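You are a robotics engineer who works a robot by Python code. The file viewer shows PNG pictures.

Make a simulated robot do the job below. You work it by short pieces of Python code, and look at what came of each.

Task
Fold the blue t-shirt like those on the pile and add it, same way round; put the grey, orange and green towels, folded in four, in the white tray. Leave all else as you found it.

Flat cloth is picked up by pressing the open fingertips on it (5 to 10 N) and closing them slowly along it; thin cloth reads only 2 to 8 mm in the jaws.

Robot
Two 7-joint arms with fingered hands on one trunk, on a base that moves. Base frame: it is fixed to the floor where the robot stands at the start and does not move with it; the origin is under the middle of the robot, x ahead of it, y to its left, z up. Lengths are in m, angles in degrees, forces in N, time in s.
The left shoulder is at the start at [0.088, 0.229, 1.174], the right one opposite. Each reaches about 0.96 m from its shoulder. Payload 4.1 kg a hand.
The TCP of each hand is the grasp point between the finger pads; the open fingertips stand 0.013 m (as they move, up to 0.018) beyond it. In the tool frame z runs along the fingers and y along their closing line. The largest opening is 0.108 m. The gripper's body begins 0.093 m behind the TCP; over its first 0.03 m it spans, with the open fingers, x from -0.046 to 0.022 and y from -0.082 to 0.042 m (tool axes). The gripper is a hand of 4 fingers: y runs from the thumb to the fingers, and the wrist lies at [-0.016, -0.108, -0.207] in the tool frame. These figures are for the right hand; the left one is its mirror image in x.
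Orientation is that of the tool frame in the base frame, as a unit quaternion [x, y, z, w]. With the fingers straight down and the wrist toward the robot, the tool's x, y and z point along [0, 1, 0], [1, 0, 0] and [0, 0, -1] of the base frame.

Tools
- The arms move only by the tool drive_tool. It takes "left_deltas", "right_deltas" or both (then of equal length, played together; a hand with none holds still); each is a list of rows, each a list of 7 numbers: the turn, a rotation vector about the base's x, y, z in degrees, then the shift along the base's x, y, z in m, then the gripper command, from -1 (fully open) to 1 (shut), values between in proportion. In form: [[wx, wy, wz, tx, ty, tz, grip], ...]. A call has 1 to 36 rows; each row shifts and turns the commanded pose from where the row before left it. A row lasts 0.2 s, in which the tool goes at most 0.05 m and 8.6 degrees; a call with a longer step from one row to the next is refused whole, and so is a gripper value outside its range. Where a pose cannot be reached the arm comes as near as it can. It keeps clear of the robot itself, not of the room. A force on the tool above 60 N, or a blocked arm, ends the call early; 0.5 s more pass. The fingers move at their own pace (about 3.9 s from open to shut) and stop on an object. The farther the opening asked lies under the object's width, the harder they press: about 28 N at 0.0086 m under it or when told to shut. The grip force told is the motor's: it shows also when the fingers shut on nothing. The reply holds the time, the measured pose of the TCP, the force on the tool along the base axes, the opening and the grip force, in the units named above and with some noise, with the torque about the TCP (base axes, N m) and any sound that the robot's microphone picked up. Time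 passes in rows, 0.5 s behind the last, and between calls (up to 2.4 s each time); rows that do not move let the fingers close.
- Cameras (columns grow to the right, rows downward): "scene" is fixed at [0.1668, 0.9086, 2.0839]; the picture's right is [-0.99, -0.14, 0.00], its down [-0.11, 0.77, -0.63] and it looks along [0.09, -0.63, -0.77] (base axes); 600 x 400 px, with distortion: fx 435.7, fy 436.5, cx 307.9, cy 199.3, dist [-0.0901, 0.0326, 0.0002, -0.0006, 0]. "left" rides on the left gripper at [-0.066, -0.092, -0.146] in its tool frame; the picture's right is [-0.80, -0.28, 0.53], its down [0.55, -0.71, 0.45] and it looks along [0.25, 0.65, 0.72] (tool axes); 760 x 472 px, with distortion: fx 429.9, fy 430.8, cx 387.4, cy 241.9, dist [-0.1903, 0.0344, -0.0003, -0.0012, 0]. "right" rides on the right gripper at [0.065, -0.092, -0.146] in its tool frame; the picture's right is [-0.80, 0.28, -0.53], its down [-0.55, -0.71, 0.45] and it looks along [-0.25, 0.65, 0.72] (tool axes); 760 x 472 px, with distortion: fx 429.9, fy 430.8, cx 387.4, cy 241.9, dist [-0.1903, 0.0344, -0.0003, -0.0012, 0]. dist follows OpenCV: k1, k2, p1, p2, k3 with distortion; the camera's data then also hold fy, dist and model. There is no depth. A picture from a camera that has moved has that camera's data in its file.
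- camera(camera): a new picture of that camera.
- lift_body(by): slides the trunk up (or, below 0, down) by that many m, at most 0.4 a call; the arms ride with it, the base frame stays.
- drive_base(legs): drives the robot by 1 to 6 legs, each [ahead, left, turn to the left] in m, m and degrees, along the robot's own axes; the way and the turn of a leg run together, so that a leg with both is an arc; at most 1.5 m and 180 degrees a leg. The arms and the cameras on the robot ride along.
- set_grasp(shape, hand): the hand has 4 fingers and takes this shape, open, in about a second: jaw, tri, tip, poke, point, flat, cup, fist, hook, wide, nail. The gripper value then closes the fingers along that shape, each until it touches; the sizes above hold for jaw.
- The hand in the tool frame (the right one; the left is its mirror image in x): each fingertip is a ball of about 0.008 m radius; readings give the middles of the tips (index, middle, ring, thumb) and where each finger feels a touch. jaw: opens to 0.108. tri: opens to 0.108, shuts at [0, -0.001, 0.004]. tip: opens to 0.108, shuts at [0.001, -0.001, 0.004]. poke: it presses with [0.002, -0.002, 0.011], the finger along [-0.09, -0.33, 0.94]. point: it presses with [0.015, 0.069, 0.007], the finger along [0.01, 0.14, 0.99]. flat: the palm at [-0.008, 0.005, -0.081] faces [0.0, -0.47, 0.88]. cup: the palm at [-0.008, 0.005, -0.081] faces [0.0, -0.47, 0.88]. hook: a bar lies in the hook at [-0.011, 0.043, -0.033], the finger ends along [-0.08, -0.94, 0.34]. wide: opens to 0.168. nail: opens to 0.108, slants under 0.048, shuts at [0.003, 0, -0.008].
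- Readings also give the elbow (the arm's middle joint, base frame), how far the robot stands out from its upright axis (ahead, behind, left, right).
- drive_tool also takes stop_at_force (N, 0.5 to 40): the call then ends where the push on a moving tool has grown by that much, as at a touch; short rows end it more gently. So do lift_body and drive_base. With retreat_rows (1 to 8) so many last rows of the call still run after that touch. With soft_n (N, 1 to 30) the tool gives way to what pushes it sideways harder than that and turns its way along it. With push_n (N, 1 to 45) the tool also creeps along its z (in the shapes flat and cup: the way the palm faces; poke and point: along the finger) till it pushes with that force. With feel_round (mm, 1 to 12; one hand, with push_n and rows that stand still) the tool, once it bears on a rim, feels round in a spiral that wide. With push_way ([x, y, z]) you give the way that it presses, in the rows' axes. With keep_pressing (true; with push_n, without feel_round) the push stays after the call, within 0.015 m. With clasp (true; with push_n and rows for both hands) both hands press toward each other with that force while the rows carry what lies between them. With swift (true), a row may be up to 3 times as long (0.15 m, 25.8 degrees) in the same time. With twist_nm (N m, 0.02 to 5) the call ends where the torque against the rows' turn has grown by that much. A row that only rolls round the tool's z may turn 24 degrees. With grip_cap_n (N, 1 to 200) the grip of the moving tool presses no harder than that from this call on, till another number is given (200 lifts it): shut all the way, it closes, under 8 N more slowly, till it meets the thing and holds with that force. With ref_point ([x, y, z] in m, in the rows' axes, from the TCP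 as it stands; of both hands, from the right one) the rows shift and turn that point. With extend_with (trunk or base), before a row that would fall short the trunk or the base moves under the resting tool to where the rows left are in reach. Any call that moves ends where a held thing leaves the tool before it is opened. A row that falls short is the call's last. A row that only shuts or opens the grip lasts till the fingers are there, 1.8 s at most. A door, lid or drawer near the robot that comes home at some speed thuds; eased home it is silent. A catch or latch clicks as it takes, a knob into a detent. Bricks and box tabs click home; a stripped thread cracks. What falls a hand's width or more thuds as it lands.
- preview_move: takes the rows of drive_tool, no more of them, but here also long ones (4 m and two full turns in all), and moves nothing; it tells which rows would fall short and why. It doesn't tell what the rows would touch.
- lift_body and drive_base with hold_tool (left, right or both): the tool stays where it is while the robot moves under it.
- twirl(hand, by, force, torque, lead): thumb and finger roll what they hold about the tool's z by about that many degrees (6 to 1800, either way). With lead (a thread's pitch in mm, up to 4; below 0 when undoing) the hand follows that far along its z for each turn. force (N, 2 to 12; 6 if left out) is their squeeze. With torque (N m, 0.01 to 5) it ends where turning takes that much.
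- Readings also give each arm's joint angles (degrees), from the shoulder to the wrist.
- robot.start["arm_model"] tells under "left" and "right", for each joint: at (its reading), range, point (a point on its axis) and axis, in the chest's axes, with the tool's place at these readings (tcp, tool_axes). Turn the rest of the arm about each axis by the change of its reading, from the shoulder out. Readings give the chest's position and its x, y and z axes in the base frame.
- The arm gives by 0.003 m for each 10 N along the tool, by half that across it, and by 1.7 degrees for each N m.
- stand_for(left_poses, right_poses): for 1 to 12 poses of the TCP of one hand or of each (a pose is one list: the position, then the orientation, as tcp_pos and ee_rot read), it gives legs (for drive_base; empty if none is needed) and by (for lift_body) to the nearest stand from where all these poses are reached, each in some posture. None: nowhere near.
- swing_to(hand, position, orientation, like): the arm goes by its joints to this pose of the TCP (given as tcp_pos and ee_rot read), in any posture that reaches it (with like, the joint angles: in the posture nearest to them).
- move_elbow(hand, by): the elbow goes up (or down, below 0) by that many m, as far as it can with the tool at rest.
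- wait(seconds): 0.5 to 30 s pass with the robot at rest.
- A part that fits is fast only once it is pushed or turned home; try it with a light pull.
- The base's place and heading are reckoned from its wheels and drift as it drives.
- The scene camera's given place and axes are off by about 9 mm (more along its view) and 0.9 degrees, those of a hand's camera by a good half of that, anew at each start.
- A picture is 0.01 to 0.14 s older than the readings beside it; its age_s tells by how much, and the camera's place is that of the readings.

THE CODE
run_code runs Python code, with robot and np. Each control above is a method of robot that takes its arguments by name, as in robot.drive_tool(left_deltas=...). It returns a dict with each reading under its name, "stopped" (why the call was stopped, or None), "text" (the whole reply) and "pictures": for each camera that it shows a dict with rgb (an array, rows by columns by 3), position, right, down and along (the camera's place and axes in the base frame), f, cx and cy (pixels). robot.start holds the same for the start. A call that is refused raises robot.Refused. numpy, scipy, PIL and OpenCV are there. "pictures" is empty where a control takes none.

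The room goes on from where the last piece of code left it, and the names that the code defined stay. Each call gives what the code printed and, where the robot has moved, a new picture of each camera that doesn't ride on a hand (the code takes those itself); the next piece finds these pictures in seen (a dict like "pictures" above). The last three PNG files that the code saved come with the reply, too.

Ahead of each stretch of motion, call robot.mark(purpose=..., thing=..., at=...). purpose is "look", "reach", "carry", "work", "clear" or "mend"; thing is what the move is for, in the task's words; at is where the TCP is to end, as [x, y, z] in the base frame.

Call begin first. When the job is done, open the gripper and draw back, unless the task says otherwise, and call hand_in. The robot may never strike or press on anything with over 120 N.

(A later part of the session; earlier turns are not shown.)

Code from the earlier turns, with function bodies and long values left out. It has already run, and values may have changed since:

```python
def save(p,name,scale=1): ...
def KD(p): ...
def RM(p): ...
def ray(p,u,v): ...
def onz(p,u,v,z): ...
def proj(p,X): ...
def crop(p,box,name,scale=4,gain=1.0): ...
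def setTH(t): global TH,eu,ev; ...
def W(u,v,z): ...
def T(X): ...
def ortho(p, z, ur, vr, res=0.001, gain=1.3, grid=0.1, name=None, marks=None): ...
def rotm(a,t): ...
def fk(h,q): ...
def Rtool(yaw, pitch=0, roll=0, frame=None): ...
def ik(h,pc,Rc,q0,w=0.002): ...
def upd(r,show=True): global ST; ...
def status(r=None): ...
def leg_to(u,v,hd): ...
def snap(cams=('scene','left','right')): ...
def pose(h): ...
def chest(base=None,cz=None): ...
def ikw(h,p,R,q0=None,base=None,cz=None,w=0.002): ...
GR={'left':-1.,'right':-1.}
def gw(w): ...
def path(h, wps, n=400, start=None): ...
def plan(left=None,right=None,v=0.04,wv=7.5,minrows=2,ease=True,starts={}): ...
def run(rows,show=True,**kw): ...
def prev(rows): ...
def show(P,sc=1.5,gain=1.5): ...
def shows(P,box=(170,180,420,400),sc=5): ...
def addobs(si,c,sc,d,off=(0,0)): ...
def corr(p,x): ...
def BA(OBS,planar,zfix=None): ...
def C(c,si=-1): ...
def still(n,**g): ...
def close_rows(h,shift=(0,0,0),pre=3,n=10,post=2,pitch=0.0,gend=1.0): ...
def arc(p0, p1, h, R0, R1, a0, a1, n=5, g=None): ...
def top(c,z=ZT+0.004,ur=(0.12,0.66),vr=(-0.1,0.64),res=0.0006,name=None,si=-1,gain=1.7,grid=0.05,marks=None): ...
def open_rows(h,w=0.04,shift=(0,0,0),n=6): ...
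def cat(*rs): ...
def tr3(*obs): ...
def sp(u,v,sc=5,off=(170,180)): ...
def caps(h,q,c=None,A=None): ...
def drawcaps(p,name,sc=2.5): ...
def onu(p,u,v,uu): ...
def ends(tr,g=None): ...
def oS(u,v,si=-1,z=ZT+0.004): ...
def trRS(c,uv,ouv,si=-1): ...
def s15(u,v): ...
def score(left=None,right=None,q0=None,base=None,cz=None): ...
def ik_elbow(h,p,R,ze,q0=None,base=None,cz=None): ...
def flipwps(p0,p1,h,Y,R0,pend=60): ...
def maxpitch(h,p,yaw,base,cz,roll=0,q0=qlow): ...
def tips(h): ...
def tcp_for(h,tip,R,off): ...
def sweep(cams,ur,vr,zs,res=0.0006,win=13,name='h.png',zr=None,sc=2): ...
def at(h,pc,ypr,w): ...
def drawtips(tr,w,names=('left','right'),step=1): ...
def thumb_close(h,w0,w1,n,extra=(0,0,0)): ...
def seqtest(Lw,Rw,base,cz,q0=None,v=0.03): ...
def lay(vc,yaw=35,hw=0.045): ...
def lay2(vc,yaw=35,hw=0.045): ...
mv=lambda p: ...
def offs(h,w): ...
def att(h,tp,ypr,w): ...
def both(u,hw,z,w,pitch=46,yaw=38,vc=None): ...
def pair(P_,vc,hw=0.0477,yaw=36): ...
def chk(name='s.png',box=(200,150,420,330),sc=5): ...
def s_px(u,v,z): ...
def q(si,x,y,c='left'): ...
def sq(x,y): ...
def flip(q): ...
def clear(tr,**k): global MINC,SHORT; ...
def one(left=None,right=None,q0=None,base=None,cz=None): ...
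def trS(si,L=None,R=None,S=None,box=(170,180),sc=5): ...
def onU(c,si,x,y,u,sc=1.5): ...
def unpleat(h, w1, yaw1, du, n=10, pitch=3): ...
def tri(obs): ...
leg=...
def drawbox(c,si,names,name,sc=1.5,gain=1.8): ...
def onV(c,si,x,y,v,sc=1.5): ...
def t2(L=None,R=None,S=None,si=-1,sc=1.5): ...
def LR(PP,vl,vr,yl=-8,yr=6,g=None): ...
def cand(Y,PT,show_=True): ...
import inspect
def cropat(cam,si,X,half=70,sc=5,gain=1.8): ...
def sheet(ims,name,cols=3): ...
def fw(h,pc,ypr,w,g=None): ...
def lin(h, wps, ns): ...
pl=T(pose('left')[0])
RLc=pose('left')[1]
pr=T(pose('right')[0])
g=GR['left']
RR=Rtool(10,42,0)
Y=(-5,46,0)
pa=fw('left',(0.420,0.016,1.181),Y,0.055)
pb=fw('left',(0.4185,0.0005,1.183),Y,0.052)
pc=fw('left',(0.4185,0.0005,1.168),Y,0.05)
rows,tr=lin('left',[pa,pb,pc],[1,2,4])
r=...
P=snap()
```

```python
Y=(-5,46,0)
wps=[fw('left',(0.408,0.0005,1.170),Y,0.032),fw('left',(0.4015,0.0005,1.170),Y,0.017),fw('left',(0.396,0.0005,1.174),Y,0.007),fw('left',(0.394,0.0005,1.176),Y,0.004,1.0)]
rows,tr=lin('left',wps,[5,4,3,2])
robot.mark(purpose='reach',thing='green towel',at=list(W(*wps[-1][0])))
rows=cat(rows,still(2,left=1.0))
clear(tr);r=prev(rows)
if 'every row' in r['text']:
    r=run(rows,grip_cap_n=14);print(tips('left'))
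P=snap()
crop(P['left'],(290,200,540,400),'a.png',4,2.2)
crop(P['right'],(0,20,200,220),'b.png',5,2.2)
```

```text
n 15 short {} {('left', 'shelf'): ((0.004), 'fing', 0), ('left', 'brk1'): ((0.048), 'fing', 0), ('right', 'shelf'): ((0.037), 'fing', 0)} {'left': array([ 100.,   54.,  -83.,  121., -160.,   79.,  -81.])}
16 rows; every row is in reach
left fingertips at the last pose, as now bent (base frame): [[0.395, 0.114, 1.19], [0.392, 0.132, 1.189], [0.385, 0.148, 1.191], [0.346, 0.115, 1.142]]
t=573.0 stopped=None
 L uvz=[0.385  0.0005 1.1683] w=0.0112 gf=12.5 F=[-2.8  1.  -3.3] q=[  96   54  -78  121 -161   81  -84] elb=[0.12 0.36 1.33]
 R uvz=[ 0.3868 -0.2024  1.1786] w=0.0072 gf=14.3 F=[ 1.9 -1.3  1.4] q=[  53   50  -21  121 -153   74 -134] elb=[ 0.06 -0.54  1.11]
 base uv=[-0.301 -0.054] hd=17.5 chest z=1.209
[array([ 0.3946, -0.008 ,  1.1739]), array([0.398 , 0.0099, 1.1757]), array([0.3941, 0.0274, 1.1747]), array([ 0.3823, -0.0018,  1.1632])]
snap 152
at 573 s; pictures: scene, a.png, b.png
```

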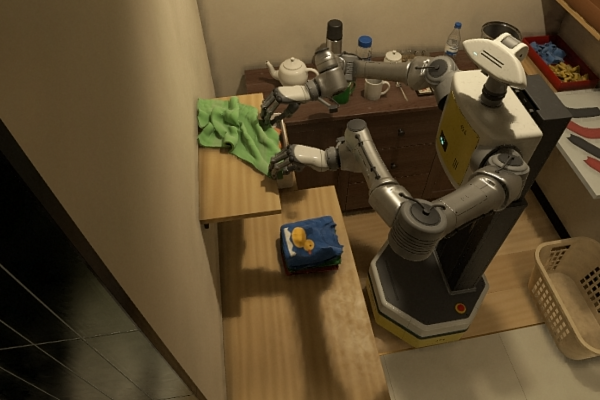

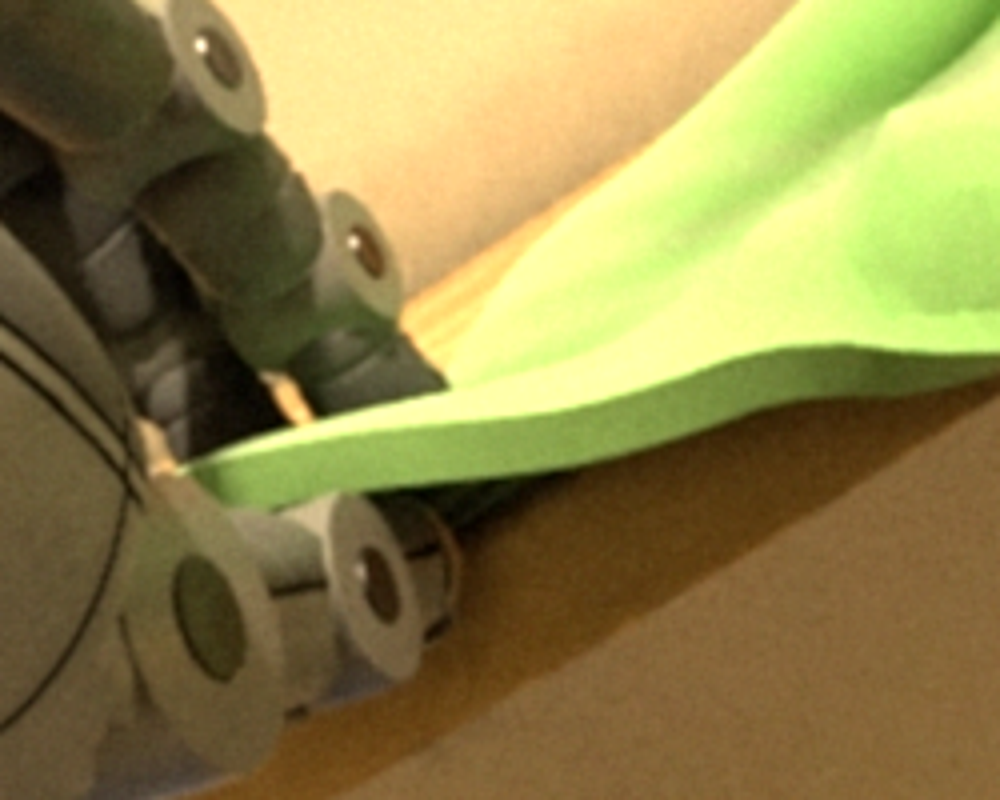

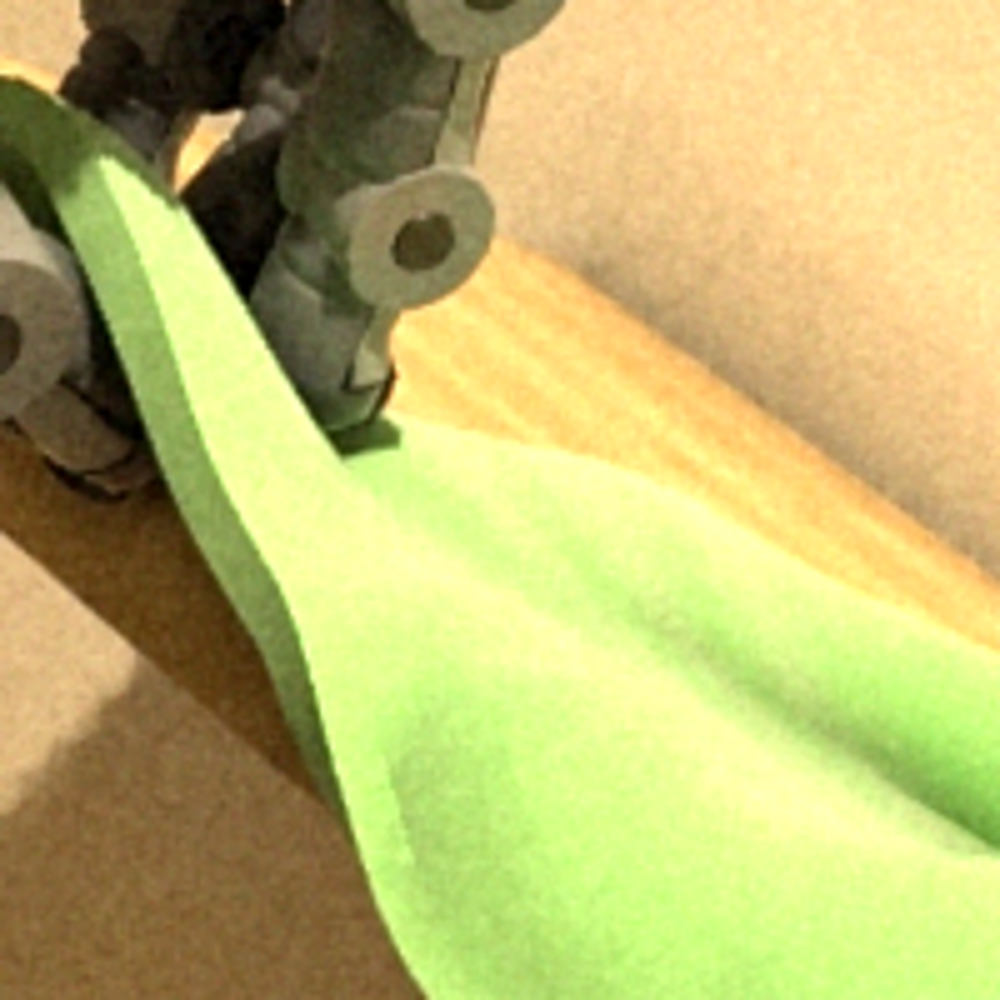

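```python
Lw=[((0.365,0.001,1.205),Rtool(-6,43,0),1.0),((0.335,0.004,1.29),Rtool(-8,38,0),1.0),((0.29,0.02,1.40),Rtool(-8,33,0),1.0),((0.19,0.064,1.46),Rtool(-8,30,0),1.0)]
Rw=[((0.366,-0.202,1.21),Rtool(9,41,0),1.0),((0.335,-0.199,1.292),Rtool(7,38,0),1.0),((0.29,-0.183,1.402),Rtool(7,33,0),1.0),((0.19,-0.139,1.462),Rtool(7,30,0),1.0)]
rows,tr=plan(left=Lw,right=Rw,v=0.02)
clear(tr);r=prev(rows)
```

```text
n 22 short {} {('left', 'shelf'): ((0.024), 'fing', 0), ('right', 'shelf'): ((0.034), 'fing', 0)} {'left': array([ 125.,   74.,  -59.,  110.,  -97.,   87., -119.]), 'right': array([ 108.,   52.,  -27.,  108., -116.,  114., -122.])}
21 rows; every row is in reach
left fingertips at the last pose, as now bent (base frame): [[0.175, 0.112, 1.463], [0.173, 0.13, 1.464], [0.166, 0.146, 1.465], [0.158, 0.115, 1.456]]
right fingertips at the last pose, as now bent (base frame): [[0.227, -0.064, 1.463], [0.237, -0.08, 1.463], [0.238, -0.098, 1.465], [0.215, -0.077, 1.455]]
at 573 s; pictures: scene
```

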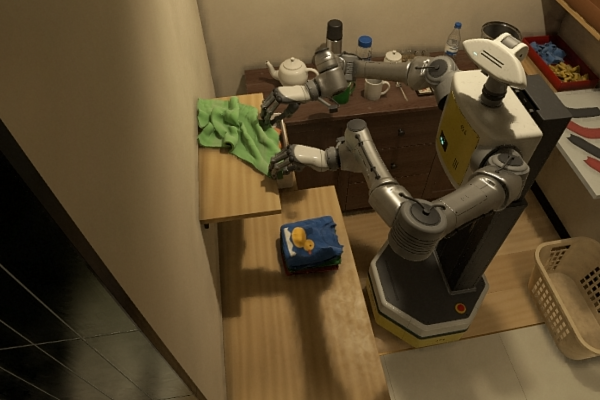

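```python
Lw[-1]=((0.20,0.06,1.46),Rtool(-8,30,0),1.0);Rw[-1]=((0.20,-0.143,1.462),Rtool(10,30,0),1.0);Rw[-2]=((0.29,-0.183,1.402),Rtool(9,33,0),1.0);Rw[-3]=((0.335,-0.199,1.292),Rtool(9,38,0),1.0)
rows,tr=plan(left=Lw,right=Rw,v=0.018)
clear(tr);r=prev(rows)
robot.mark(purpose='carry',thing='green towel',at=list(W(*Lw[-1][0])))
if 'every row' in r['text'] and MINC>0.01:
    r=run(rows)
P=snap();show(P);shows(P,(190,40,440,260),4)
```

```text
n 24 short {} {('left', 'shelf'): ((0.024), 'fing', 0), ('right', 'shelf'): ((0.034), 'fing', 0)} {'left': array([ 125.,   73.,  -60.,  109.,  -98.,   86., -119.]), 'right': array([ 104.,   50.,  -21.,  108., -118.,  114., -128.])}
23 rows; every row is in reach
left fingertips at the last pose, as now bent (base frame): [[0.185, 0.111, 1.463], [0.184, 0.129, 1.464], [0.176, 0.145, 1.465], [0.169, 0.114, 1.456]]
right fingertips at the last pose, as now bent (base frame): [[0.237, -0.065, 1.463], [0.248, -0.08, 1.464], [0.25, -0.098, 1.465], [0.226, -0.079, 1.455]]
t=578.9 stopped=None
 L uvz=[0.2001 0.0592 1.46  ] w=0.0061 gf=14.3 F=[-0.1  0.8 -2.1] q=[ 126   73  -61  109  -98   86 -119] elb=[-0.03  0.42  1.48]
 R uvz=[ 0.1995 -0.1431  1.462 ] w=0.0049 gf=14.0 F=[0.6 0.1 0.2] q=[ 112   61  -38  108 -107  101 -122] elb=[ 0.05 -0.49  1.44]
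 base uv=[-0.301 -0.054] hd=17.5 chest z=1.210
snap 153
at 579 s; pictures: scene, l.png, r.png, s.png
```

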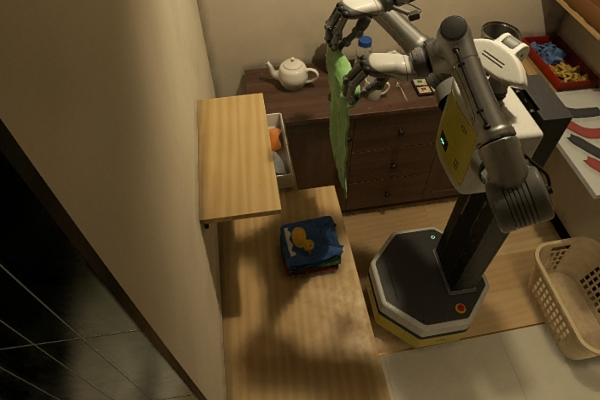

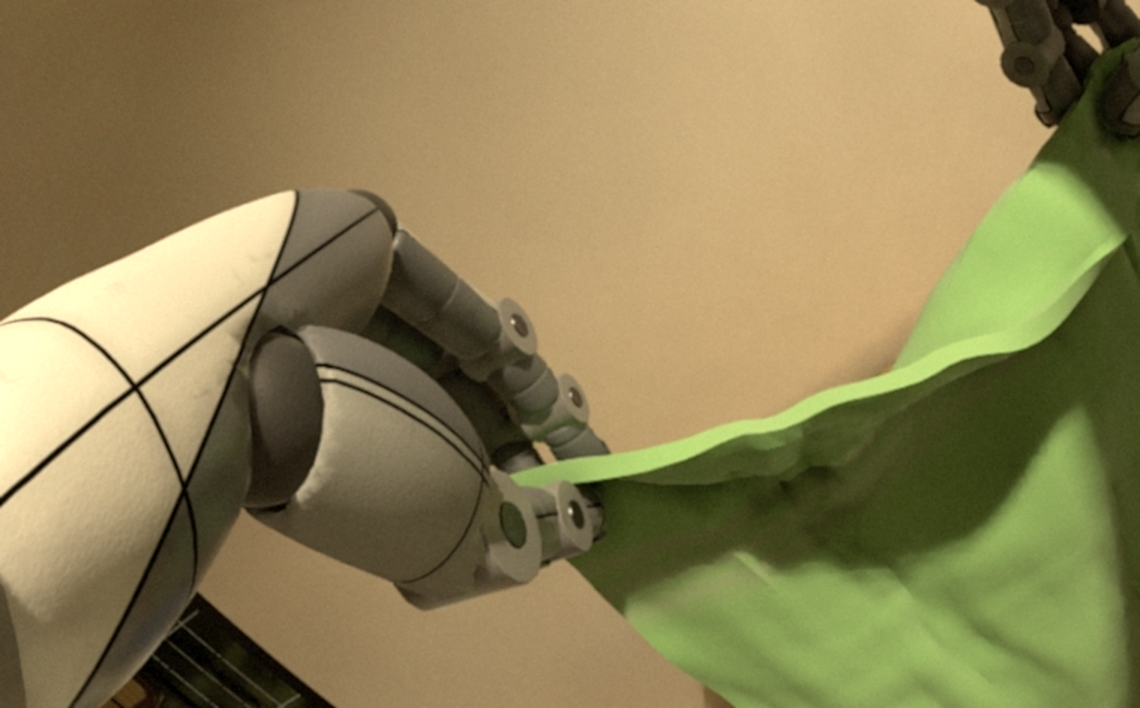

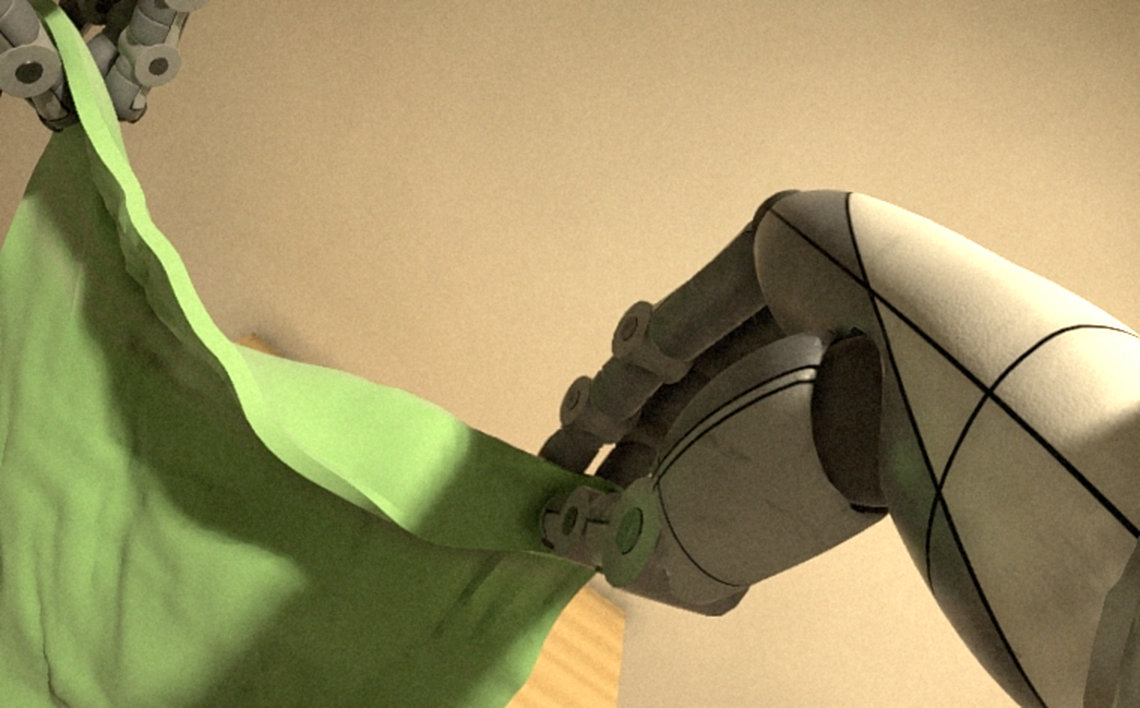

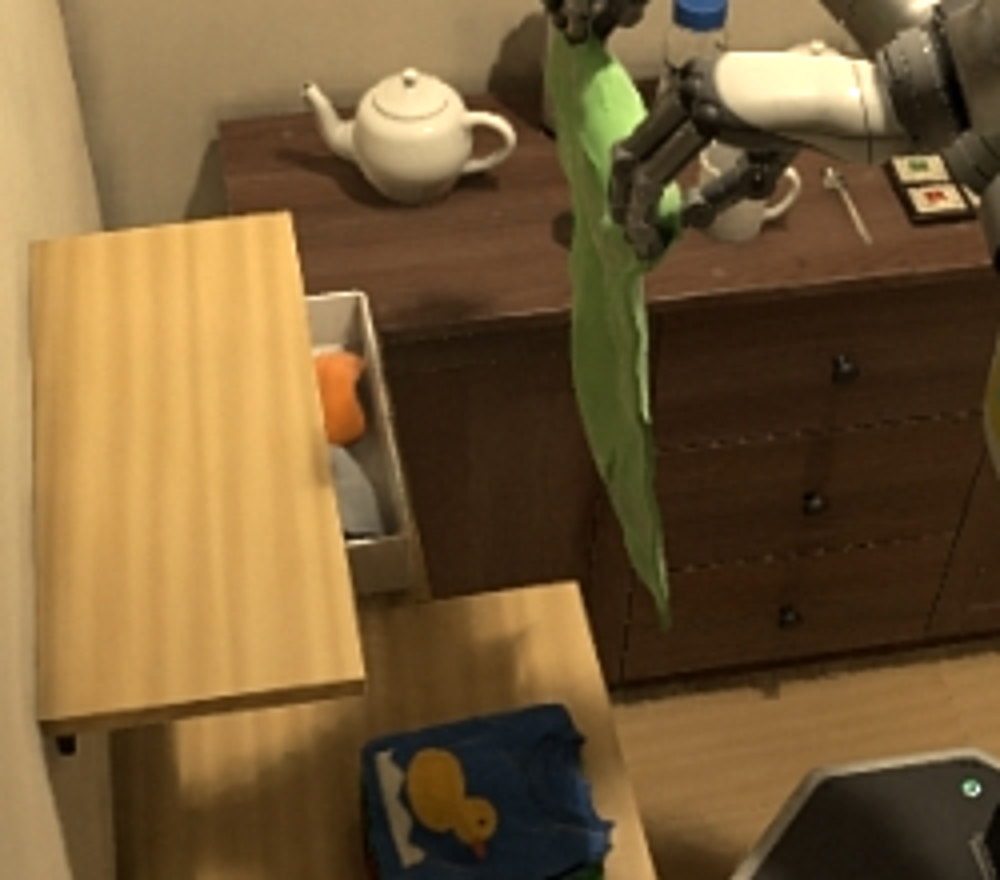

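```python
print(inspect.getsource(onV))
S=C('scene')
for v in (0.07,0.085,0.10): print(v,onV(S,357,197,v))
print(tips('left'),tips('right'))
leg=leg_to(-0.335,0.365,17.6);print(leg)
robot.mark(purpose='carry',thing='green towel',at=list(W(0.166,0.478,1.46)))
r=robot.drive_base(legs=[leg]);upd(r)
P=snap();show(P);shows(P,(190,100,490,400),3)
```

```text
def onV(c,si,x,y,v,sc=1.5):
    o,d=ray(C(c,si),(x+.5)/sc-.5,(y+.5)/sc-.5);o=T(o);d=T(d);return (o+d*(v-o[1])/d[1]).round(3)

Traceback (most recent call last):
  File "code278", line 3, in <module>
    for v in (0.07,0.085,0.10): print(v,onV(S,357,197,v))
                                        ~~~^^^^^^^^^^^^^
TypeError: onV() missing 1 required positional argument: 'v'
at 579 s; pictures: none, as the robot has not moved
```

```python
for v in (0.07,0.085,0.10): print(v,onV('scene',-1,357,197,v,1))
print(tips('left'),tips('right'))
leg=leg_to(-0.335,0.365,17.6);print(leg)
robot.mark(purpose='carry',thing='green towel',at=list(W(0.166,0.478,1.46)))
r=robot.drive_base(legs=[leg]);upd(r)
P=snap();show(P);shows(P,(190,100,490,400),3)
```

```text
0.07 [0.167 0.07  1.102]
0.085 [0.172 0.085 1.121]
0.1 [0.177 0.1   1.141]
[array([0.2092, 0.0488, 1.4623]), array([0.2123, 0.0676, 1.4627]), array([0.2101, 0.0851, 1.4636]), array([0.1947, 0.0573, 1.4556])] [array([ 0.2055, -0.1329,  1.4616]), array([ 0.2119, -0.1507,  1.4632]), array([ 0.2077, -0.1692,  1.4646]), array([ 0.1918, -0.1435,  1.455 ])]
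[-0.034249195597720876, 0.4189484653787716, 0.10000000000000142]
t=582.4 stopped=None
 L uvz=[0.1669 0.4915 1.4604] w=0.0061 gf=14.1 F=[-0.5 -0.9 -2.1] q=[ 126   73  -61  109  -98   86 -119] elb=[-0.07  0.85  1.48]
 R uvz=[0.1674 0.2891 1.462 ] w=0.0049 gf=14.5 F=[-0.5 -0.4  0.2] q=[ 112   60  -38  108 -107  101 -122] elb=[ 0.02 -0.05  1.44]
 base uv=[-0.335  0.373] hd=17.7 chest z=1.210
snap 154
at 583 s; pictures: scene, l.png, r.png, s.png
```

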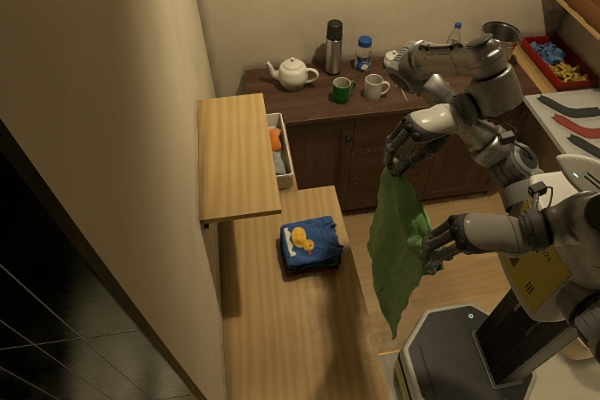

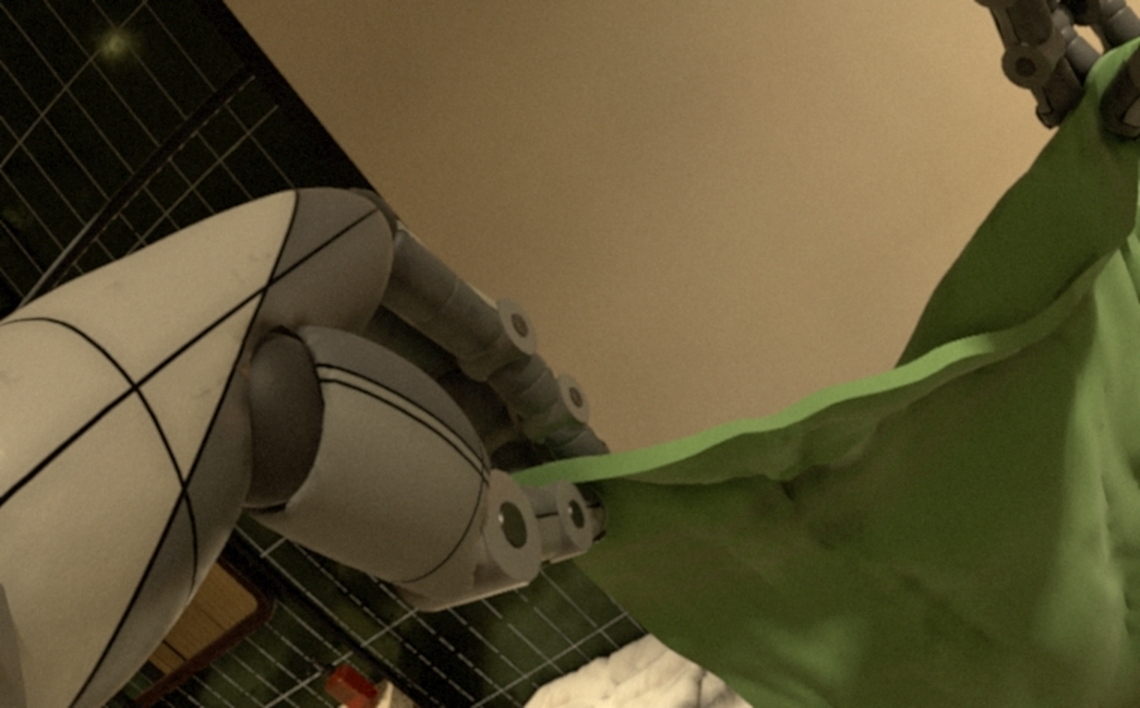

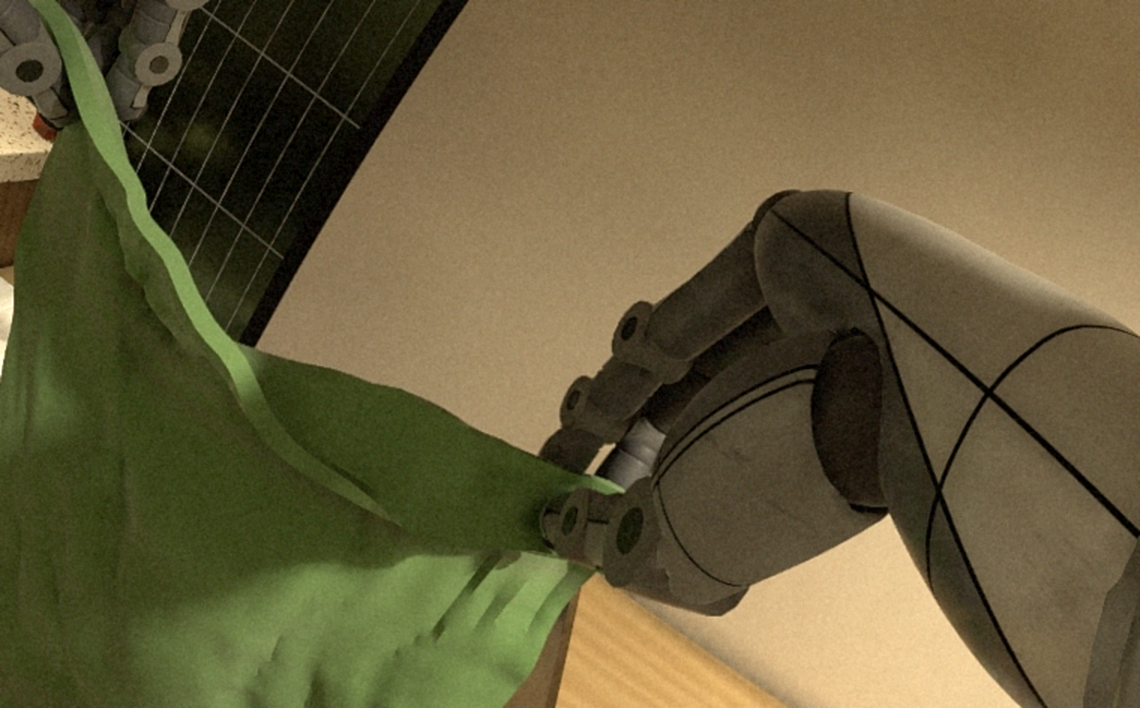

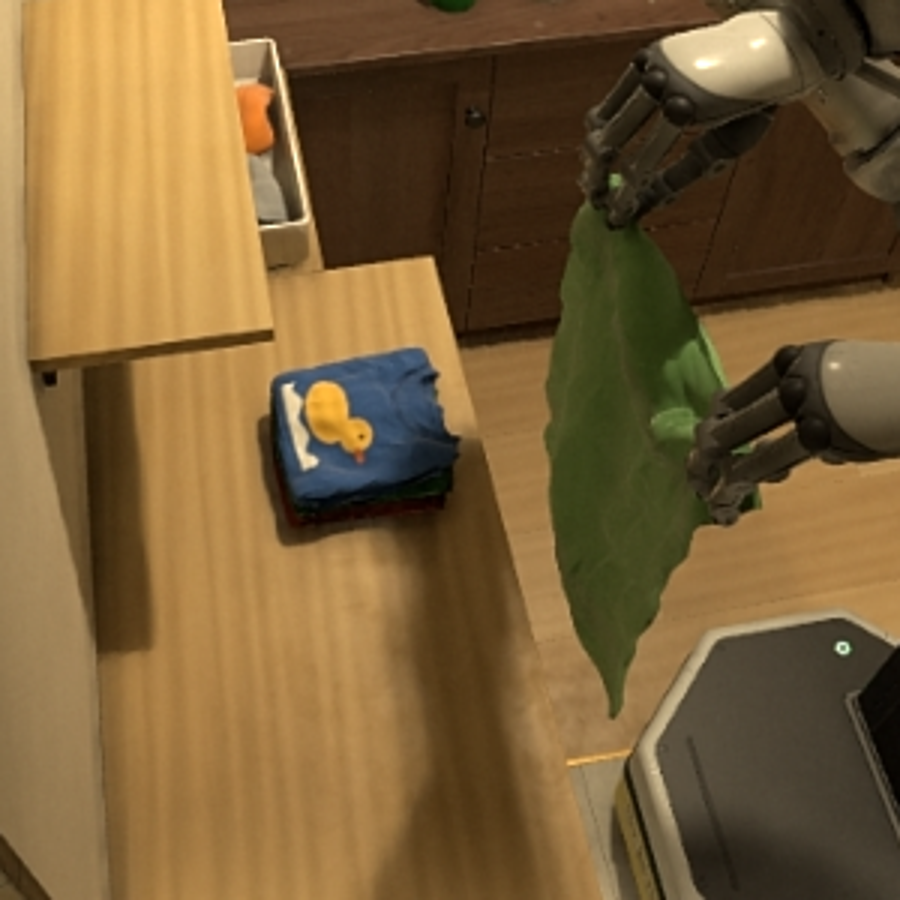

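```python
S=C('scene')
crop(S,(355,200,415,350),'a.png',7,1.6)
for px in ((394.3,339),(371.7,245)):
    o,d=ray(S,*px);o=T(o);d=T(d)
    print(px,[ (o+d*(z-o[2])/d[2]).round(3).tolist() for z in (1.0,1.03,1.06,1.09,1.12,1.15)])
S0=C('scene',153)
for px in ((357,197),(334,142),(333,125)):
    o,d=ray(S0,*px);o=T(o);d=T(d)
    print(px,[ (o+d*(z-o[2])/d[2]).round(3).tolist() for z in (1.0,1.03,1.06,1.09,1.12,1.15)])
for h in('left','right'):
    p=pose(h)[0];print(h,np.ravel(proj(S,p))[:2].round(1))
```

```text
(394.3, 339) [[0.154, 0.464, 1.0], [0.161, 0.474, 1.03], [0.169, 0.484, 1.06], [0.177, 0.495, 1.09], [0.185, 0.505, 1.12], [0.192, 0.515, 1.15]]
(371.7, 245) [[0.139, 0.177, 1.0], [0.147, 0.195, 1.03], [0.155, 0.213, 1.06], [0.163, 0.231, 1.09], [0.172, 0.249, 1.12], [0.18, 0.266, 1.15]]
(357, 197) [[0.139, -0.008, 1.0], [0.147, 0.015, 1.03], [0.155, 0.038, 1.06], [0.164, 0.061, 1.09], [0.172, 0.084, 1.12], [0.18, 0.107, 1.15]]
(334, 142) [[0.16, -0.268, 1.0], [0.168, -0.237, 1.03], [0.176, -0.207, 1.06], [0.183, -0.177, 1.09], [0.191, -0.147, 1.12], [0.198, -0.117, 1.15]]
(333, 125) [[0.146, -0.356, 1.0], [0.154, -0.324, 1.03], [0.162, -0.291, 1.06], [0.17, -0.259, 1.09], [0.177, -0.226, 1.12], [0.185, -0.193, 1.15]]
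left [433.1 255.8]
right [398.1 167.7]
at 583 s; pictures: a.png
```

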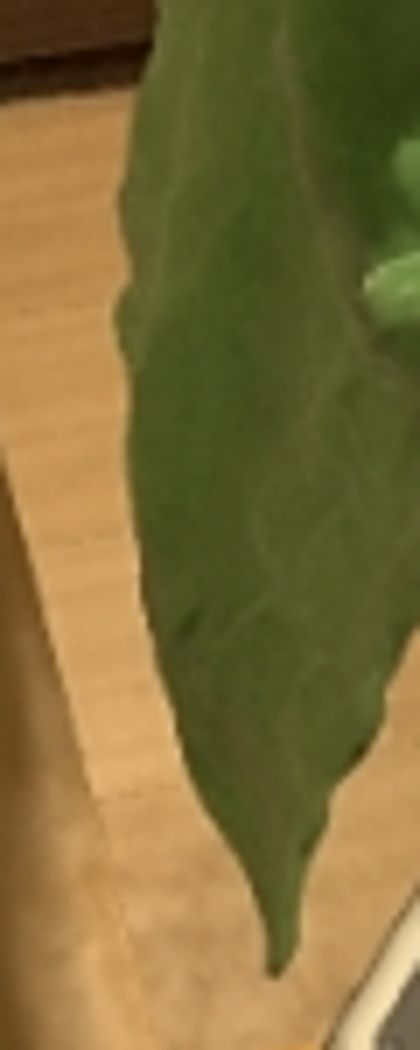

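```python
PP=[((0.31,1.33),30),((0.42,1.22),30),((0.438,1.175),30),((0.40,1.13),28),((0.30,1.04),22),((0.215,0.965),11)]
Lw,Rw=LR(PP,0.494,0.286,-8,9,1.0)
rows,tr=plan(left=Lw,right=Rw,v=0.022)
qs=clear(tr);r=prev(rows)
PP2=[((0.27,0.955),8),((0.335,0.915),6),((0.382,0.875),4),((0.394,0.857),3),((0.402,0.841),2)]
Lw2,Rw2=LR(PP2,0.494,0.286,-8,9,1.0)
rows2,tr2=plan(left=Lw2,right=Rw2,v=0.016,starts=ends(tr,1.0))
clear(tr2,q0=qs);r2=prev(cat(rows,rows2))
```

```text
n 35 short {} {} {'left': array([  81.,   60.,  -80.,  129., -141.,   74.,  -91.]), 'right': array([  65.,   52.,  -60.,  127., -143.,   85., -104.])}
34 rows; every row is in reach
left fingertips at the last pose, as now bent (base frame): [[0.068, 0.529, 0.963], [0.065, 0.548, 0.964], [0.058, 0.564, 0.967], [0.051, 0.533, 0.962]]
right fingertips at the last pose, as now bent (base frame): [[0.122, 0.349, 0.962], [0.133, 0.334, 0.963], [0.134, 0.315, 0.966], [0.11, 0.334, 0.961]]
n 18 short {} {} {'left': array([  75.,   43.,  -85.,   76., -126.,   46., -121.]), 'right': array([  64.,   38.,  -64.,   76., -135.,   57., -131.])}
51 rows; every row is in reach
left fingertips at the last pose, as now bent (base frame): [[0.246, 0.586, 0.837], [0.243, 0.605, 0.838], [0.236, 0.621, 0.841], [0.229, 0.59, 0.838]]
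right fingertips at the last pose, as now bent (base frame): [[0.299, 0.406, 0.837], [0.311, 0.39, 0.837], [0.313, 0.372, 0.841], [0.288, 0.391, 0.838]]
at 585 s; pictures: scene
```

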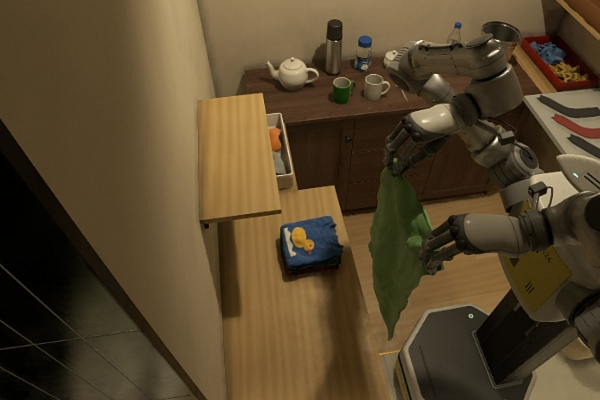

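```python
robot.mark(purpose='work',thing='green towel',at=list(W(*Lw[-1][0])))
r=run(rows)
P=snap();show(P)
s=top('scene',0.818,(0.1,0.62),(0.15,0.64),0.0006,'s.png',-1,1.5,0.05)
```

```text
t=592.8 stopped=None
 L uvz=[0.2157 0.494  0.9654] w=0.0059 gf=13.6 F=[-2.1 -0.3 -2. ] q=[  81   60  -80  129 -141   75  -91] elb=[0.06 0.85 1.25]
 R uvz=[0.216  0.2859 0.9652] w=0.0040 gf=13.3 F=[0.7 0.5 0.3] q=[  65   52  -60  128 -143   85 -104] elb=[ 0.06 -0.09  1.16]
 base uv=[-0.334  0.373] hd=17.7 chest z=1.209
snap 155
at 593 s; pictures: scene, l.png, r.png, s.png
```

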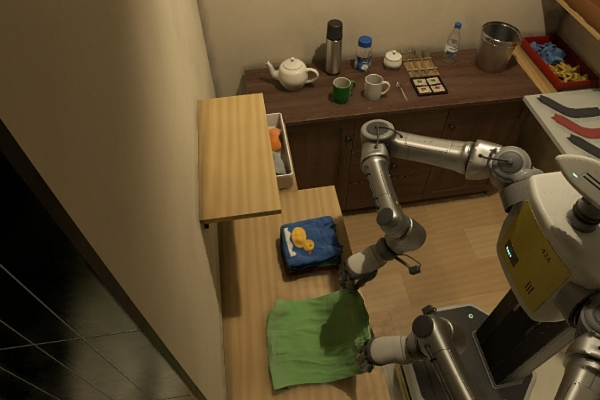

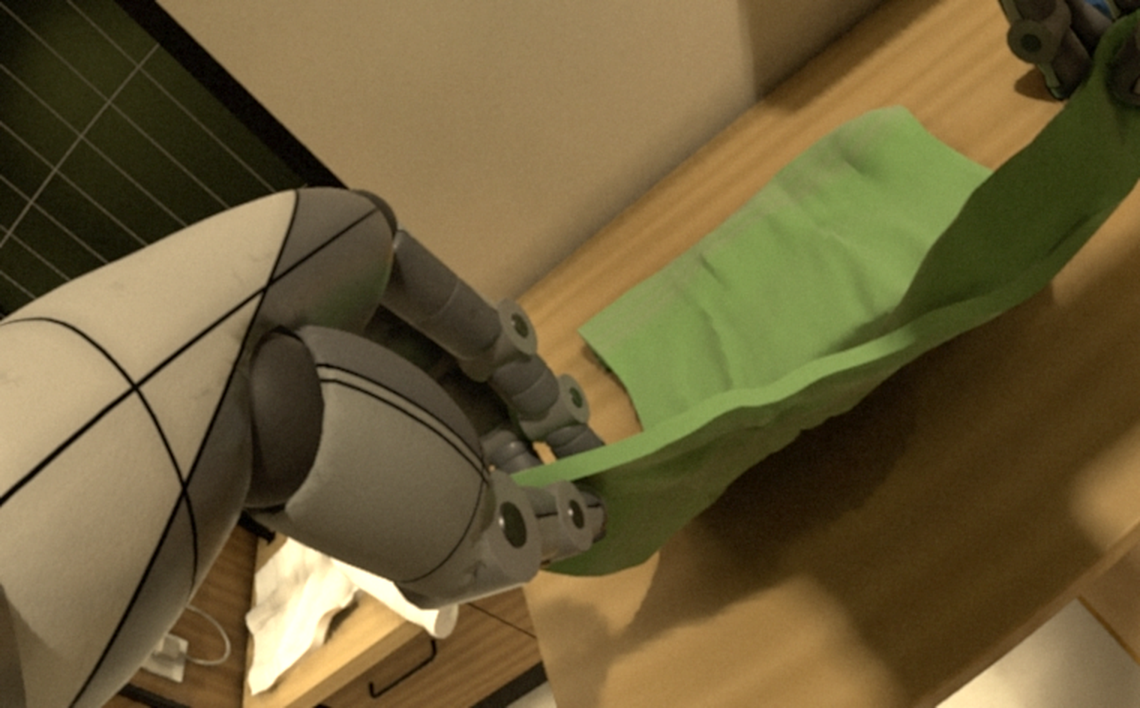

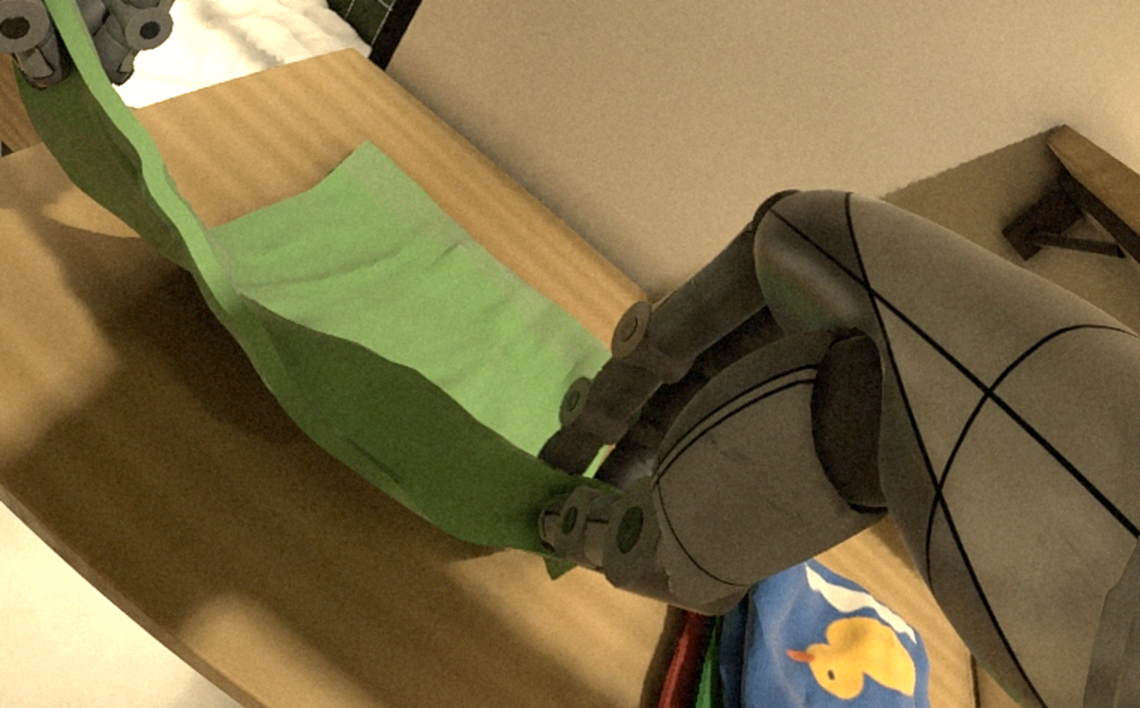

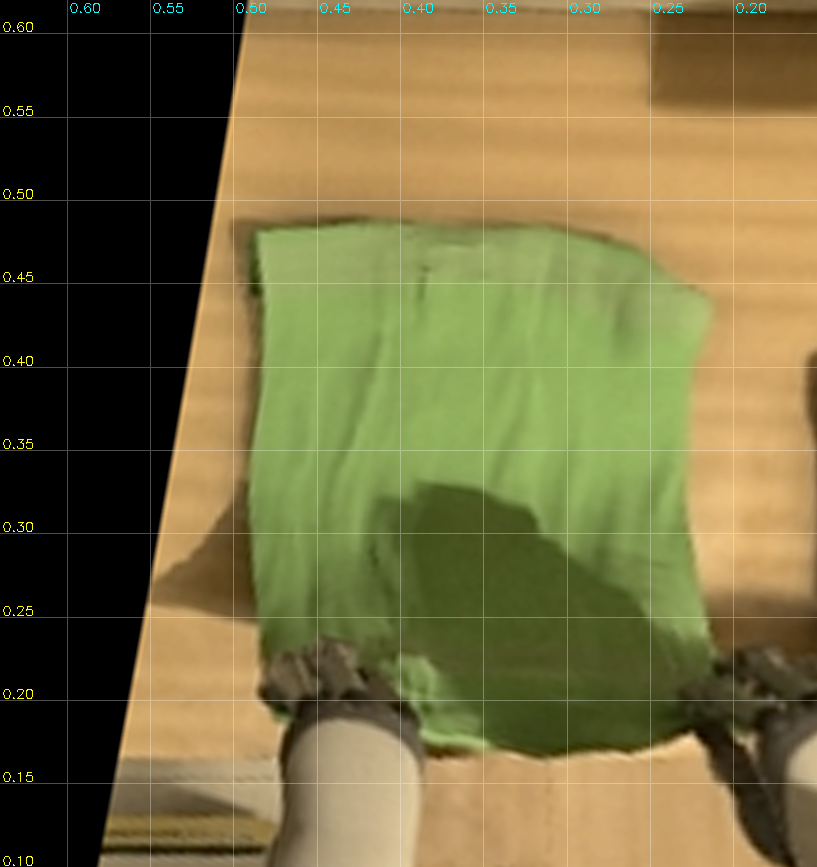

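```python
a=top('left',0.82,(0.2,0.56),(0.17,0.58),0.0005,'a.png',-1,1.7,0.05)
b=top('right',0.82,(0.2,0.56),(0.17,0.58),0.0005,'b.png',-1,1.7,0.05)
crop(P['left'],(480,40,680,180),'s.png',5,1.8)
print(t2(L=(579,330),R=(367,141)))
```

```text
(array([0.468, 0.494, 0.837]), [0.0003, 0.0003])
at 593 s; pictures: a.png, b.png, s.png
```

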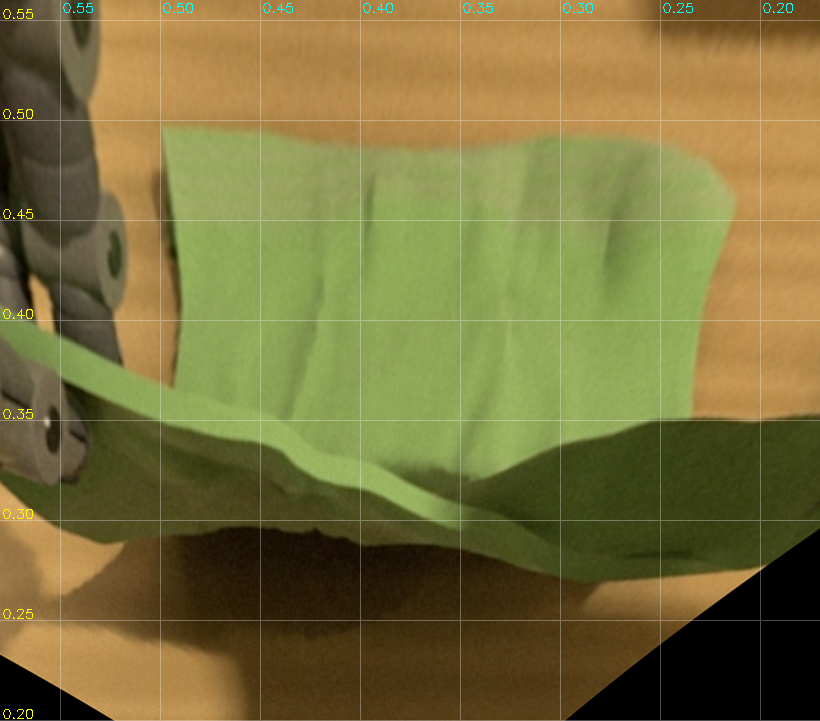

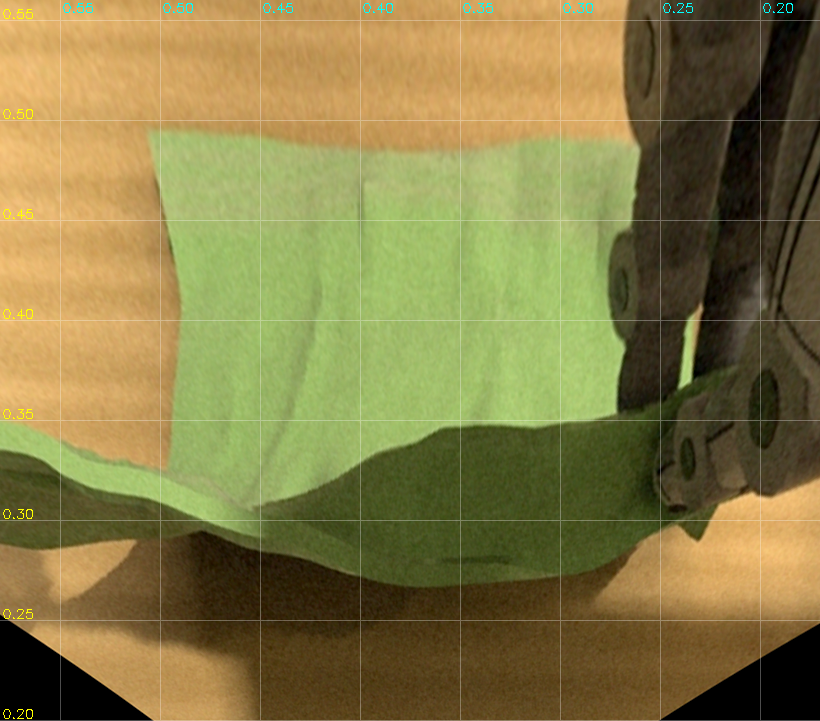

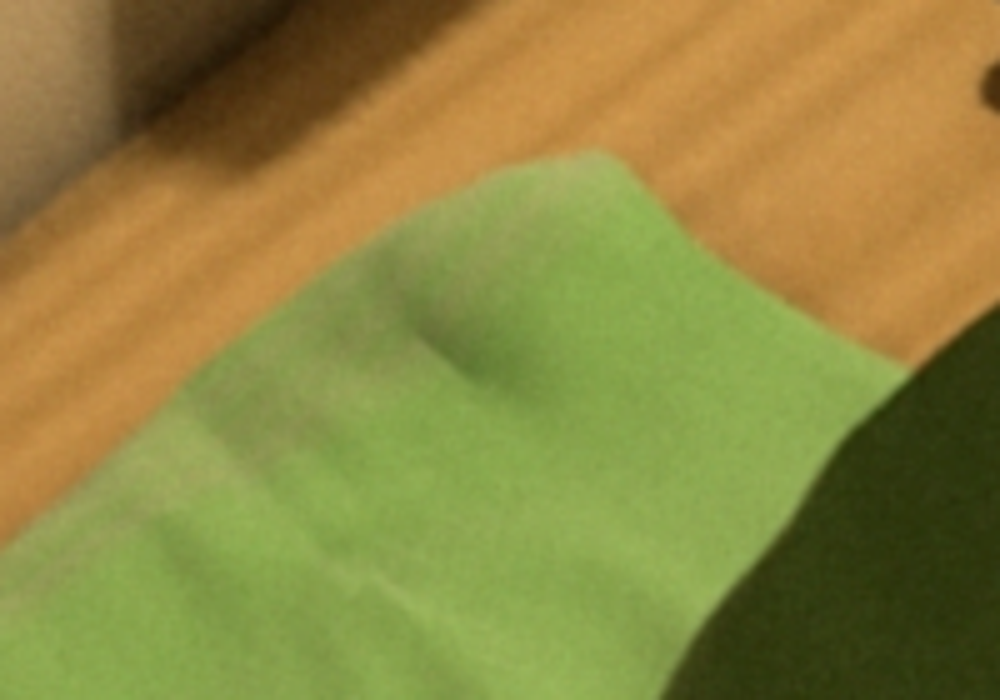

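```python
crop(P['scene'],(255,290,335,400),'s.png',9,1.7)
crop(P['left'],(370,195,460,300),'a.png',9,2.0)
Lw,Rw=LR([((0.11,0.96),3)],0.494,0.286,-8,9,1.0)
rows,tr=plan(left=Lw,right=Rw,v=0.014)
qs=clear(tr);r=prev(rows)
```

```text
n 11 short {} {} {'left': array([  81.,   59.,  -79.,  141., -134.,   84.,  -84.]), 'right': array([  65.,   49.,  -60.,  139., -136.,   98.,  -95.])}
10 rows; every row is in reach
left fingertips at the last pose, as now bent (base frame): [[-0.033, 0.497, 0.956], [-0.036, 0.516, 0.958], [-0.043, 0.532, 0.96], [-0.051, 0.502, 0.958]]
right fingertips at the last pose, as now bent (base frame): [[0.02, 0.317, 0.956], [0.031, 0.301, 0.956], [0.033, 0.283, 0.96], [0.008, 0.302, 0.956]]
at 593 s; pictures: scene, s.png, a.png
```

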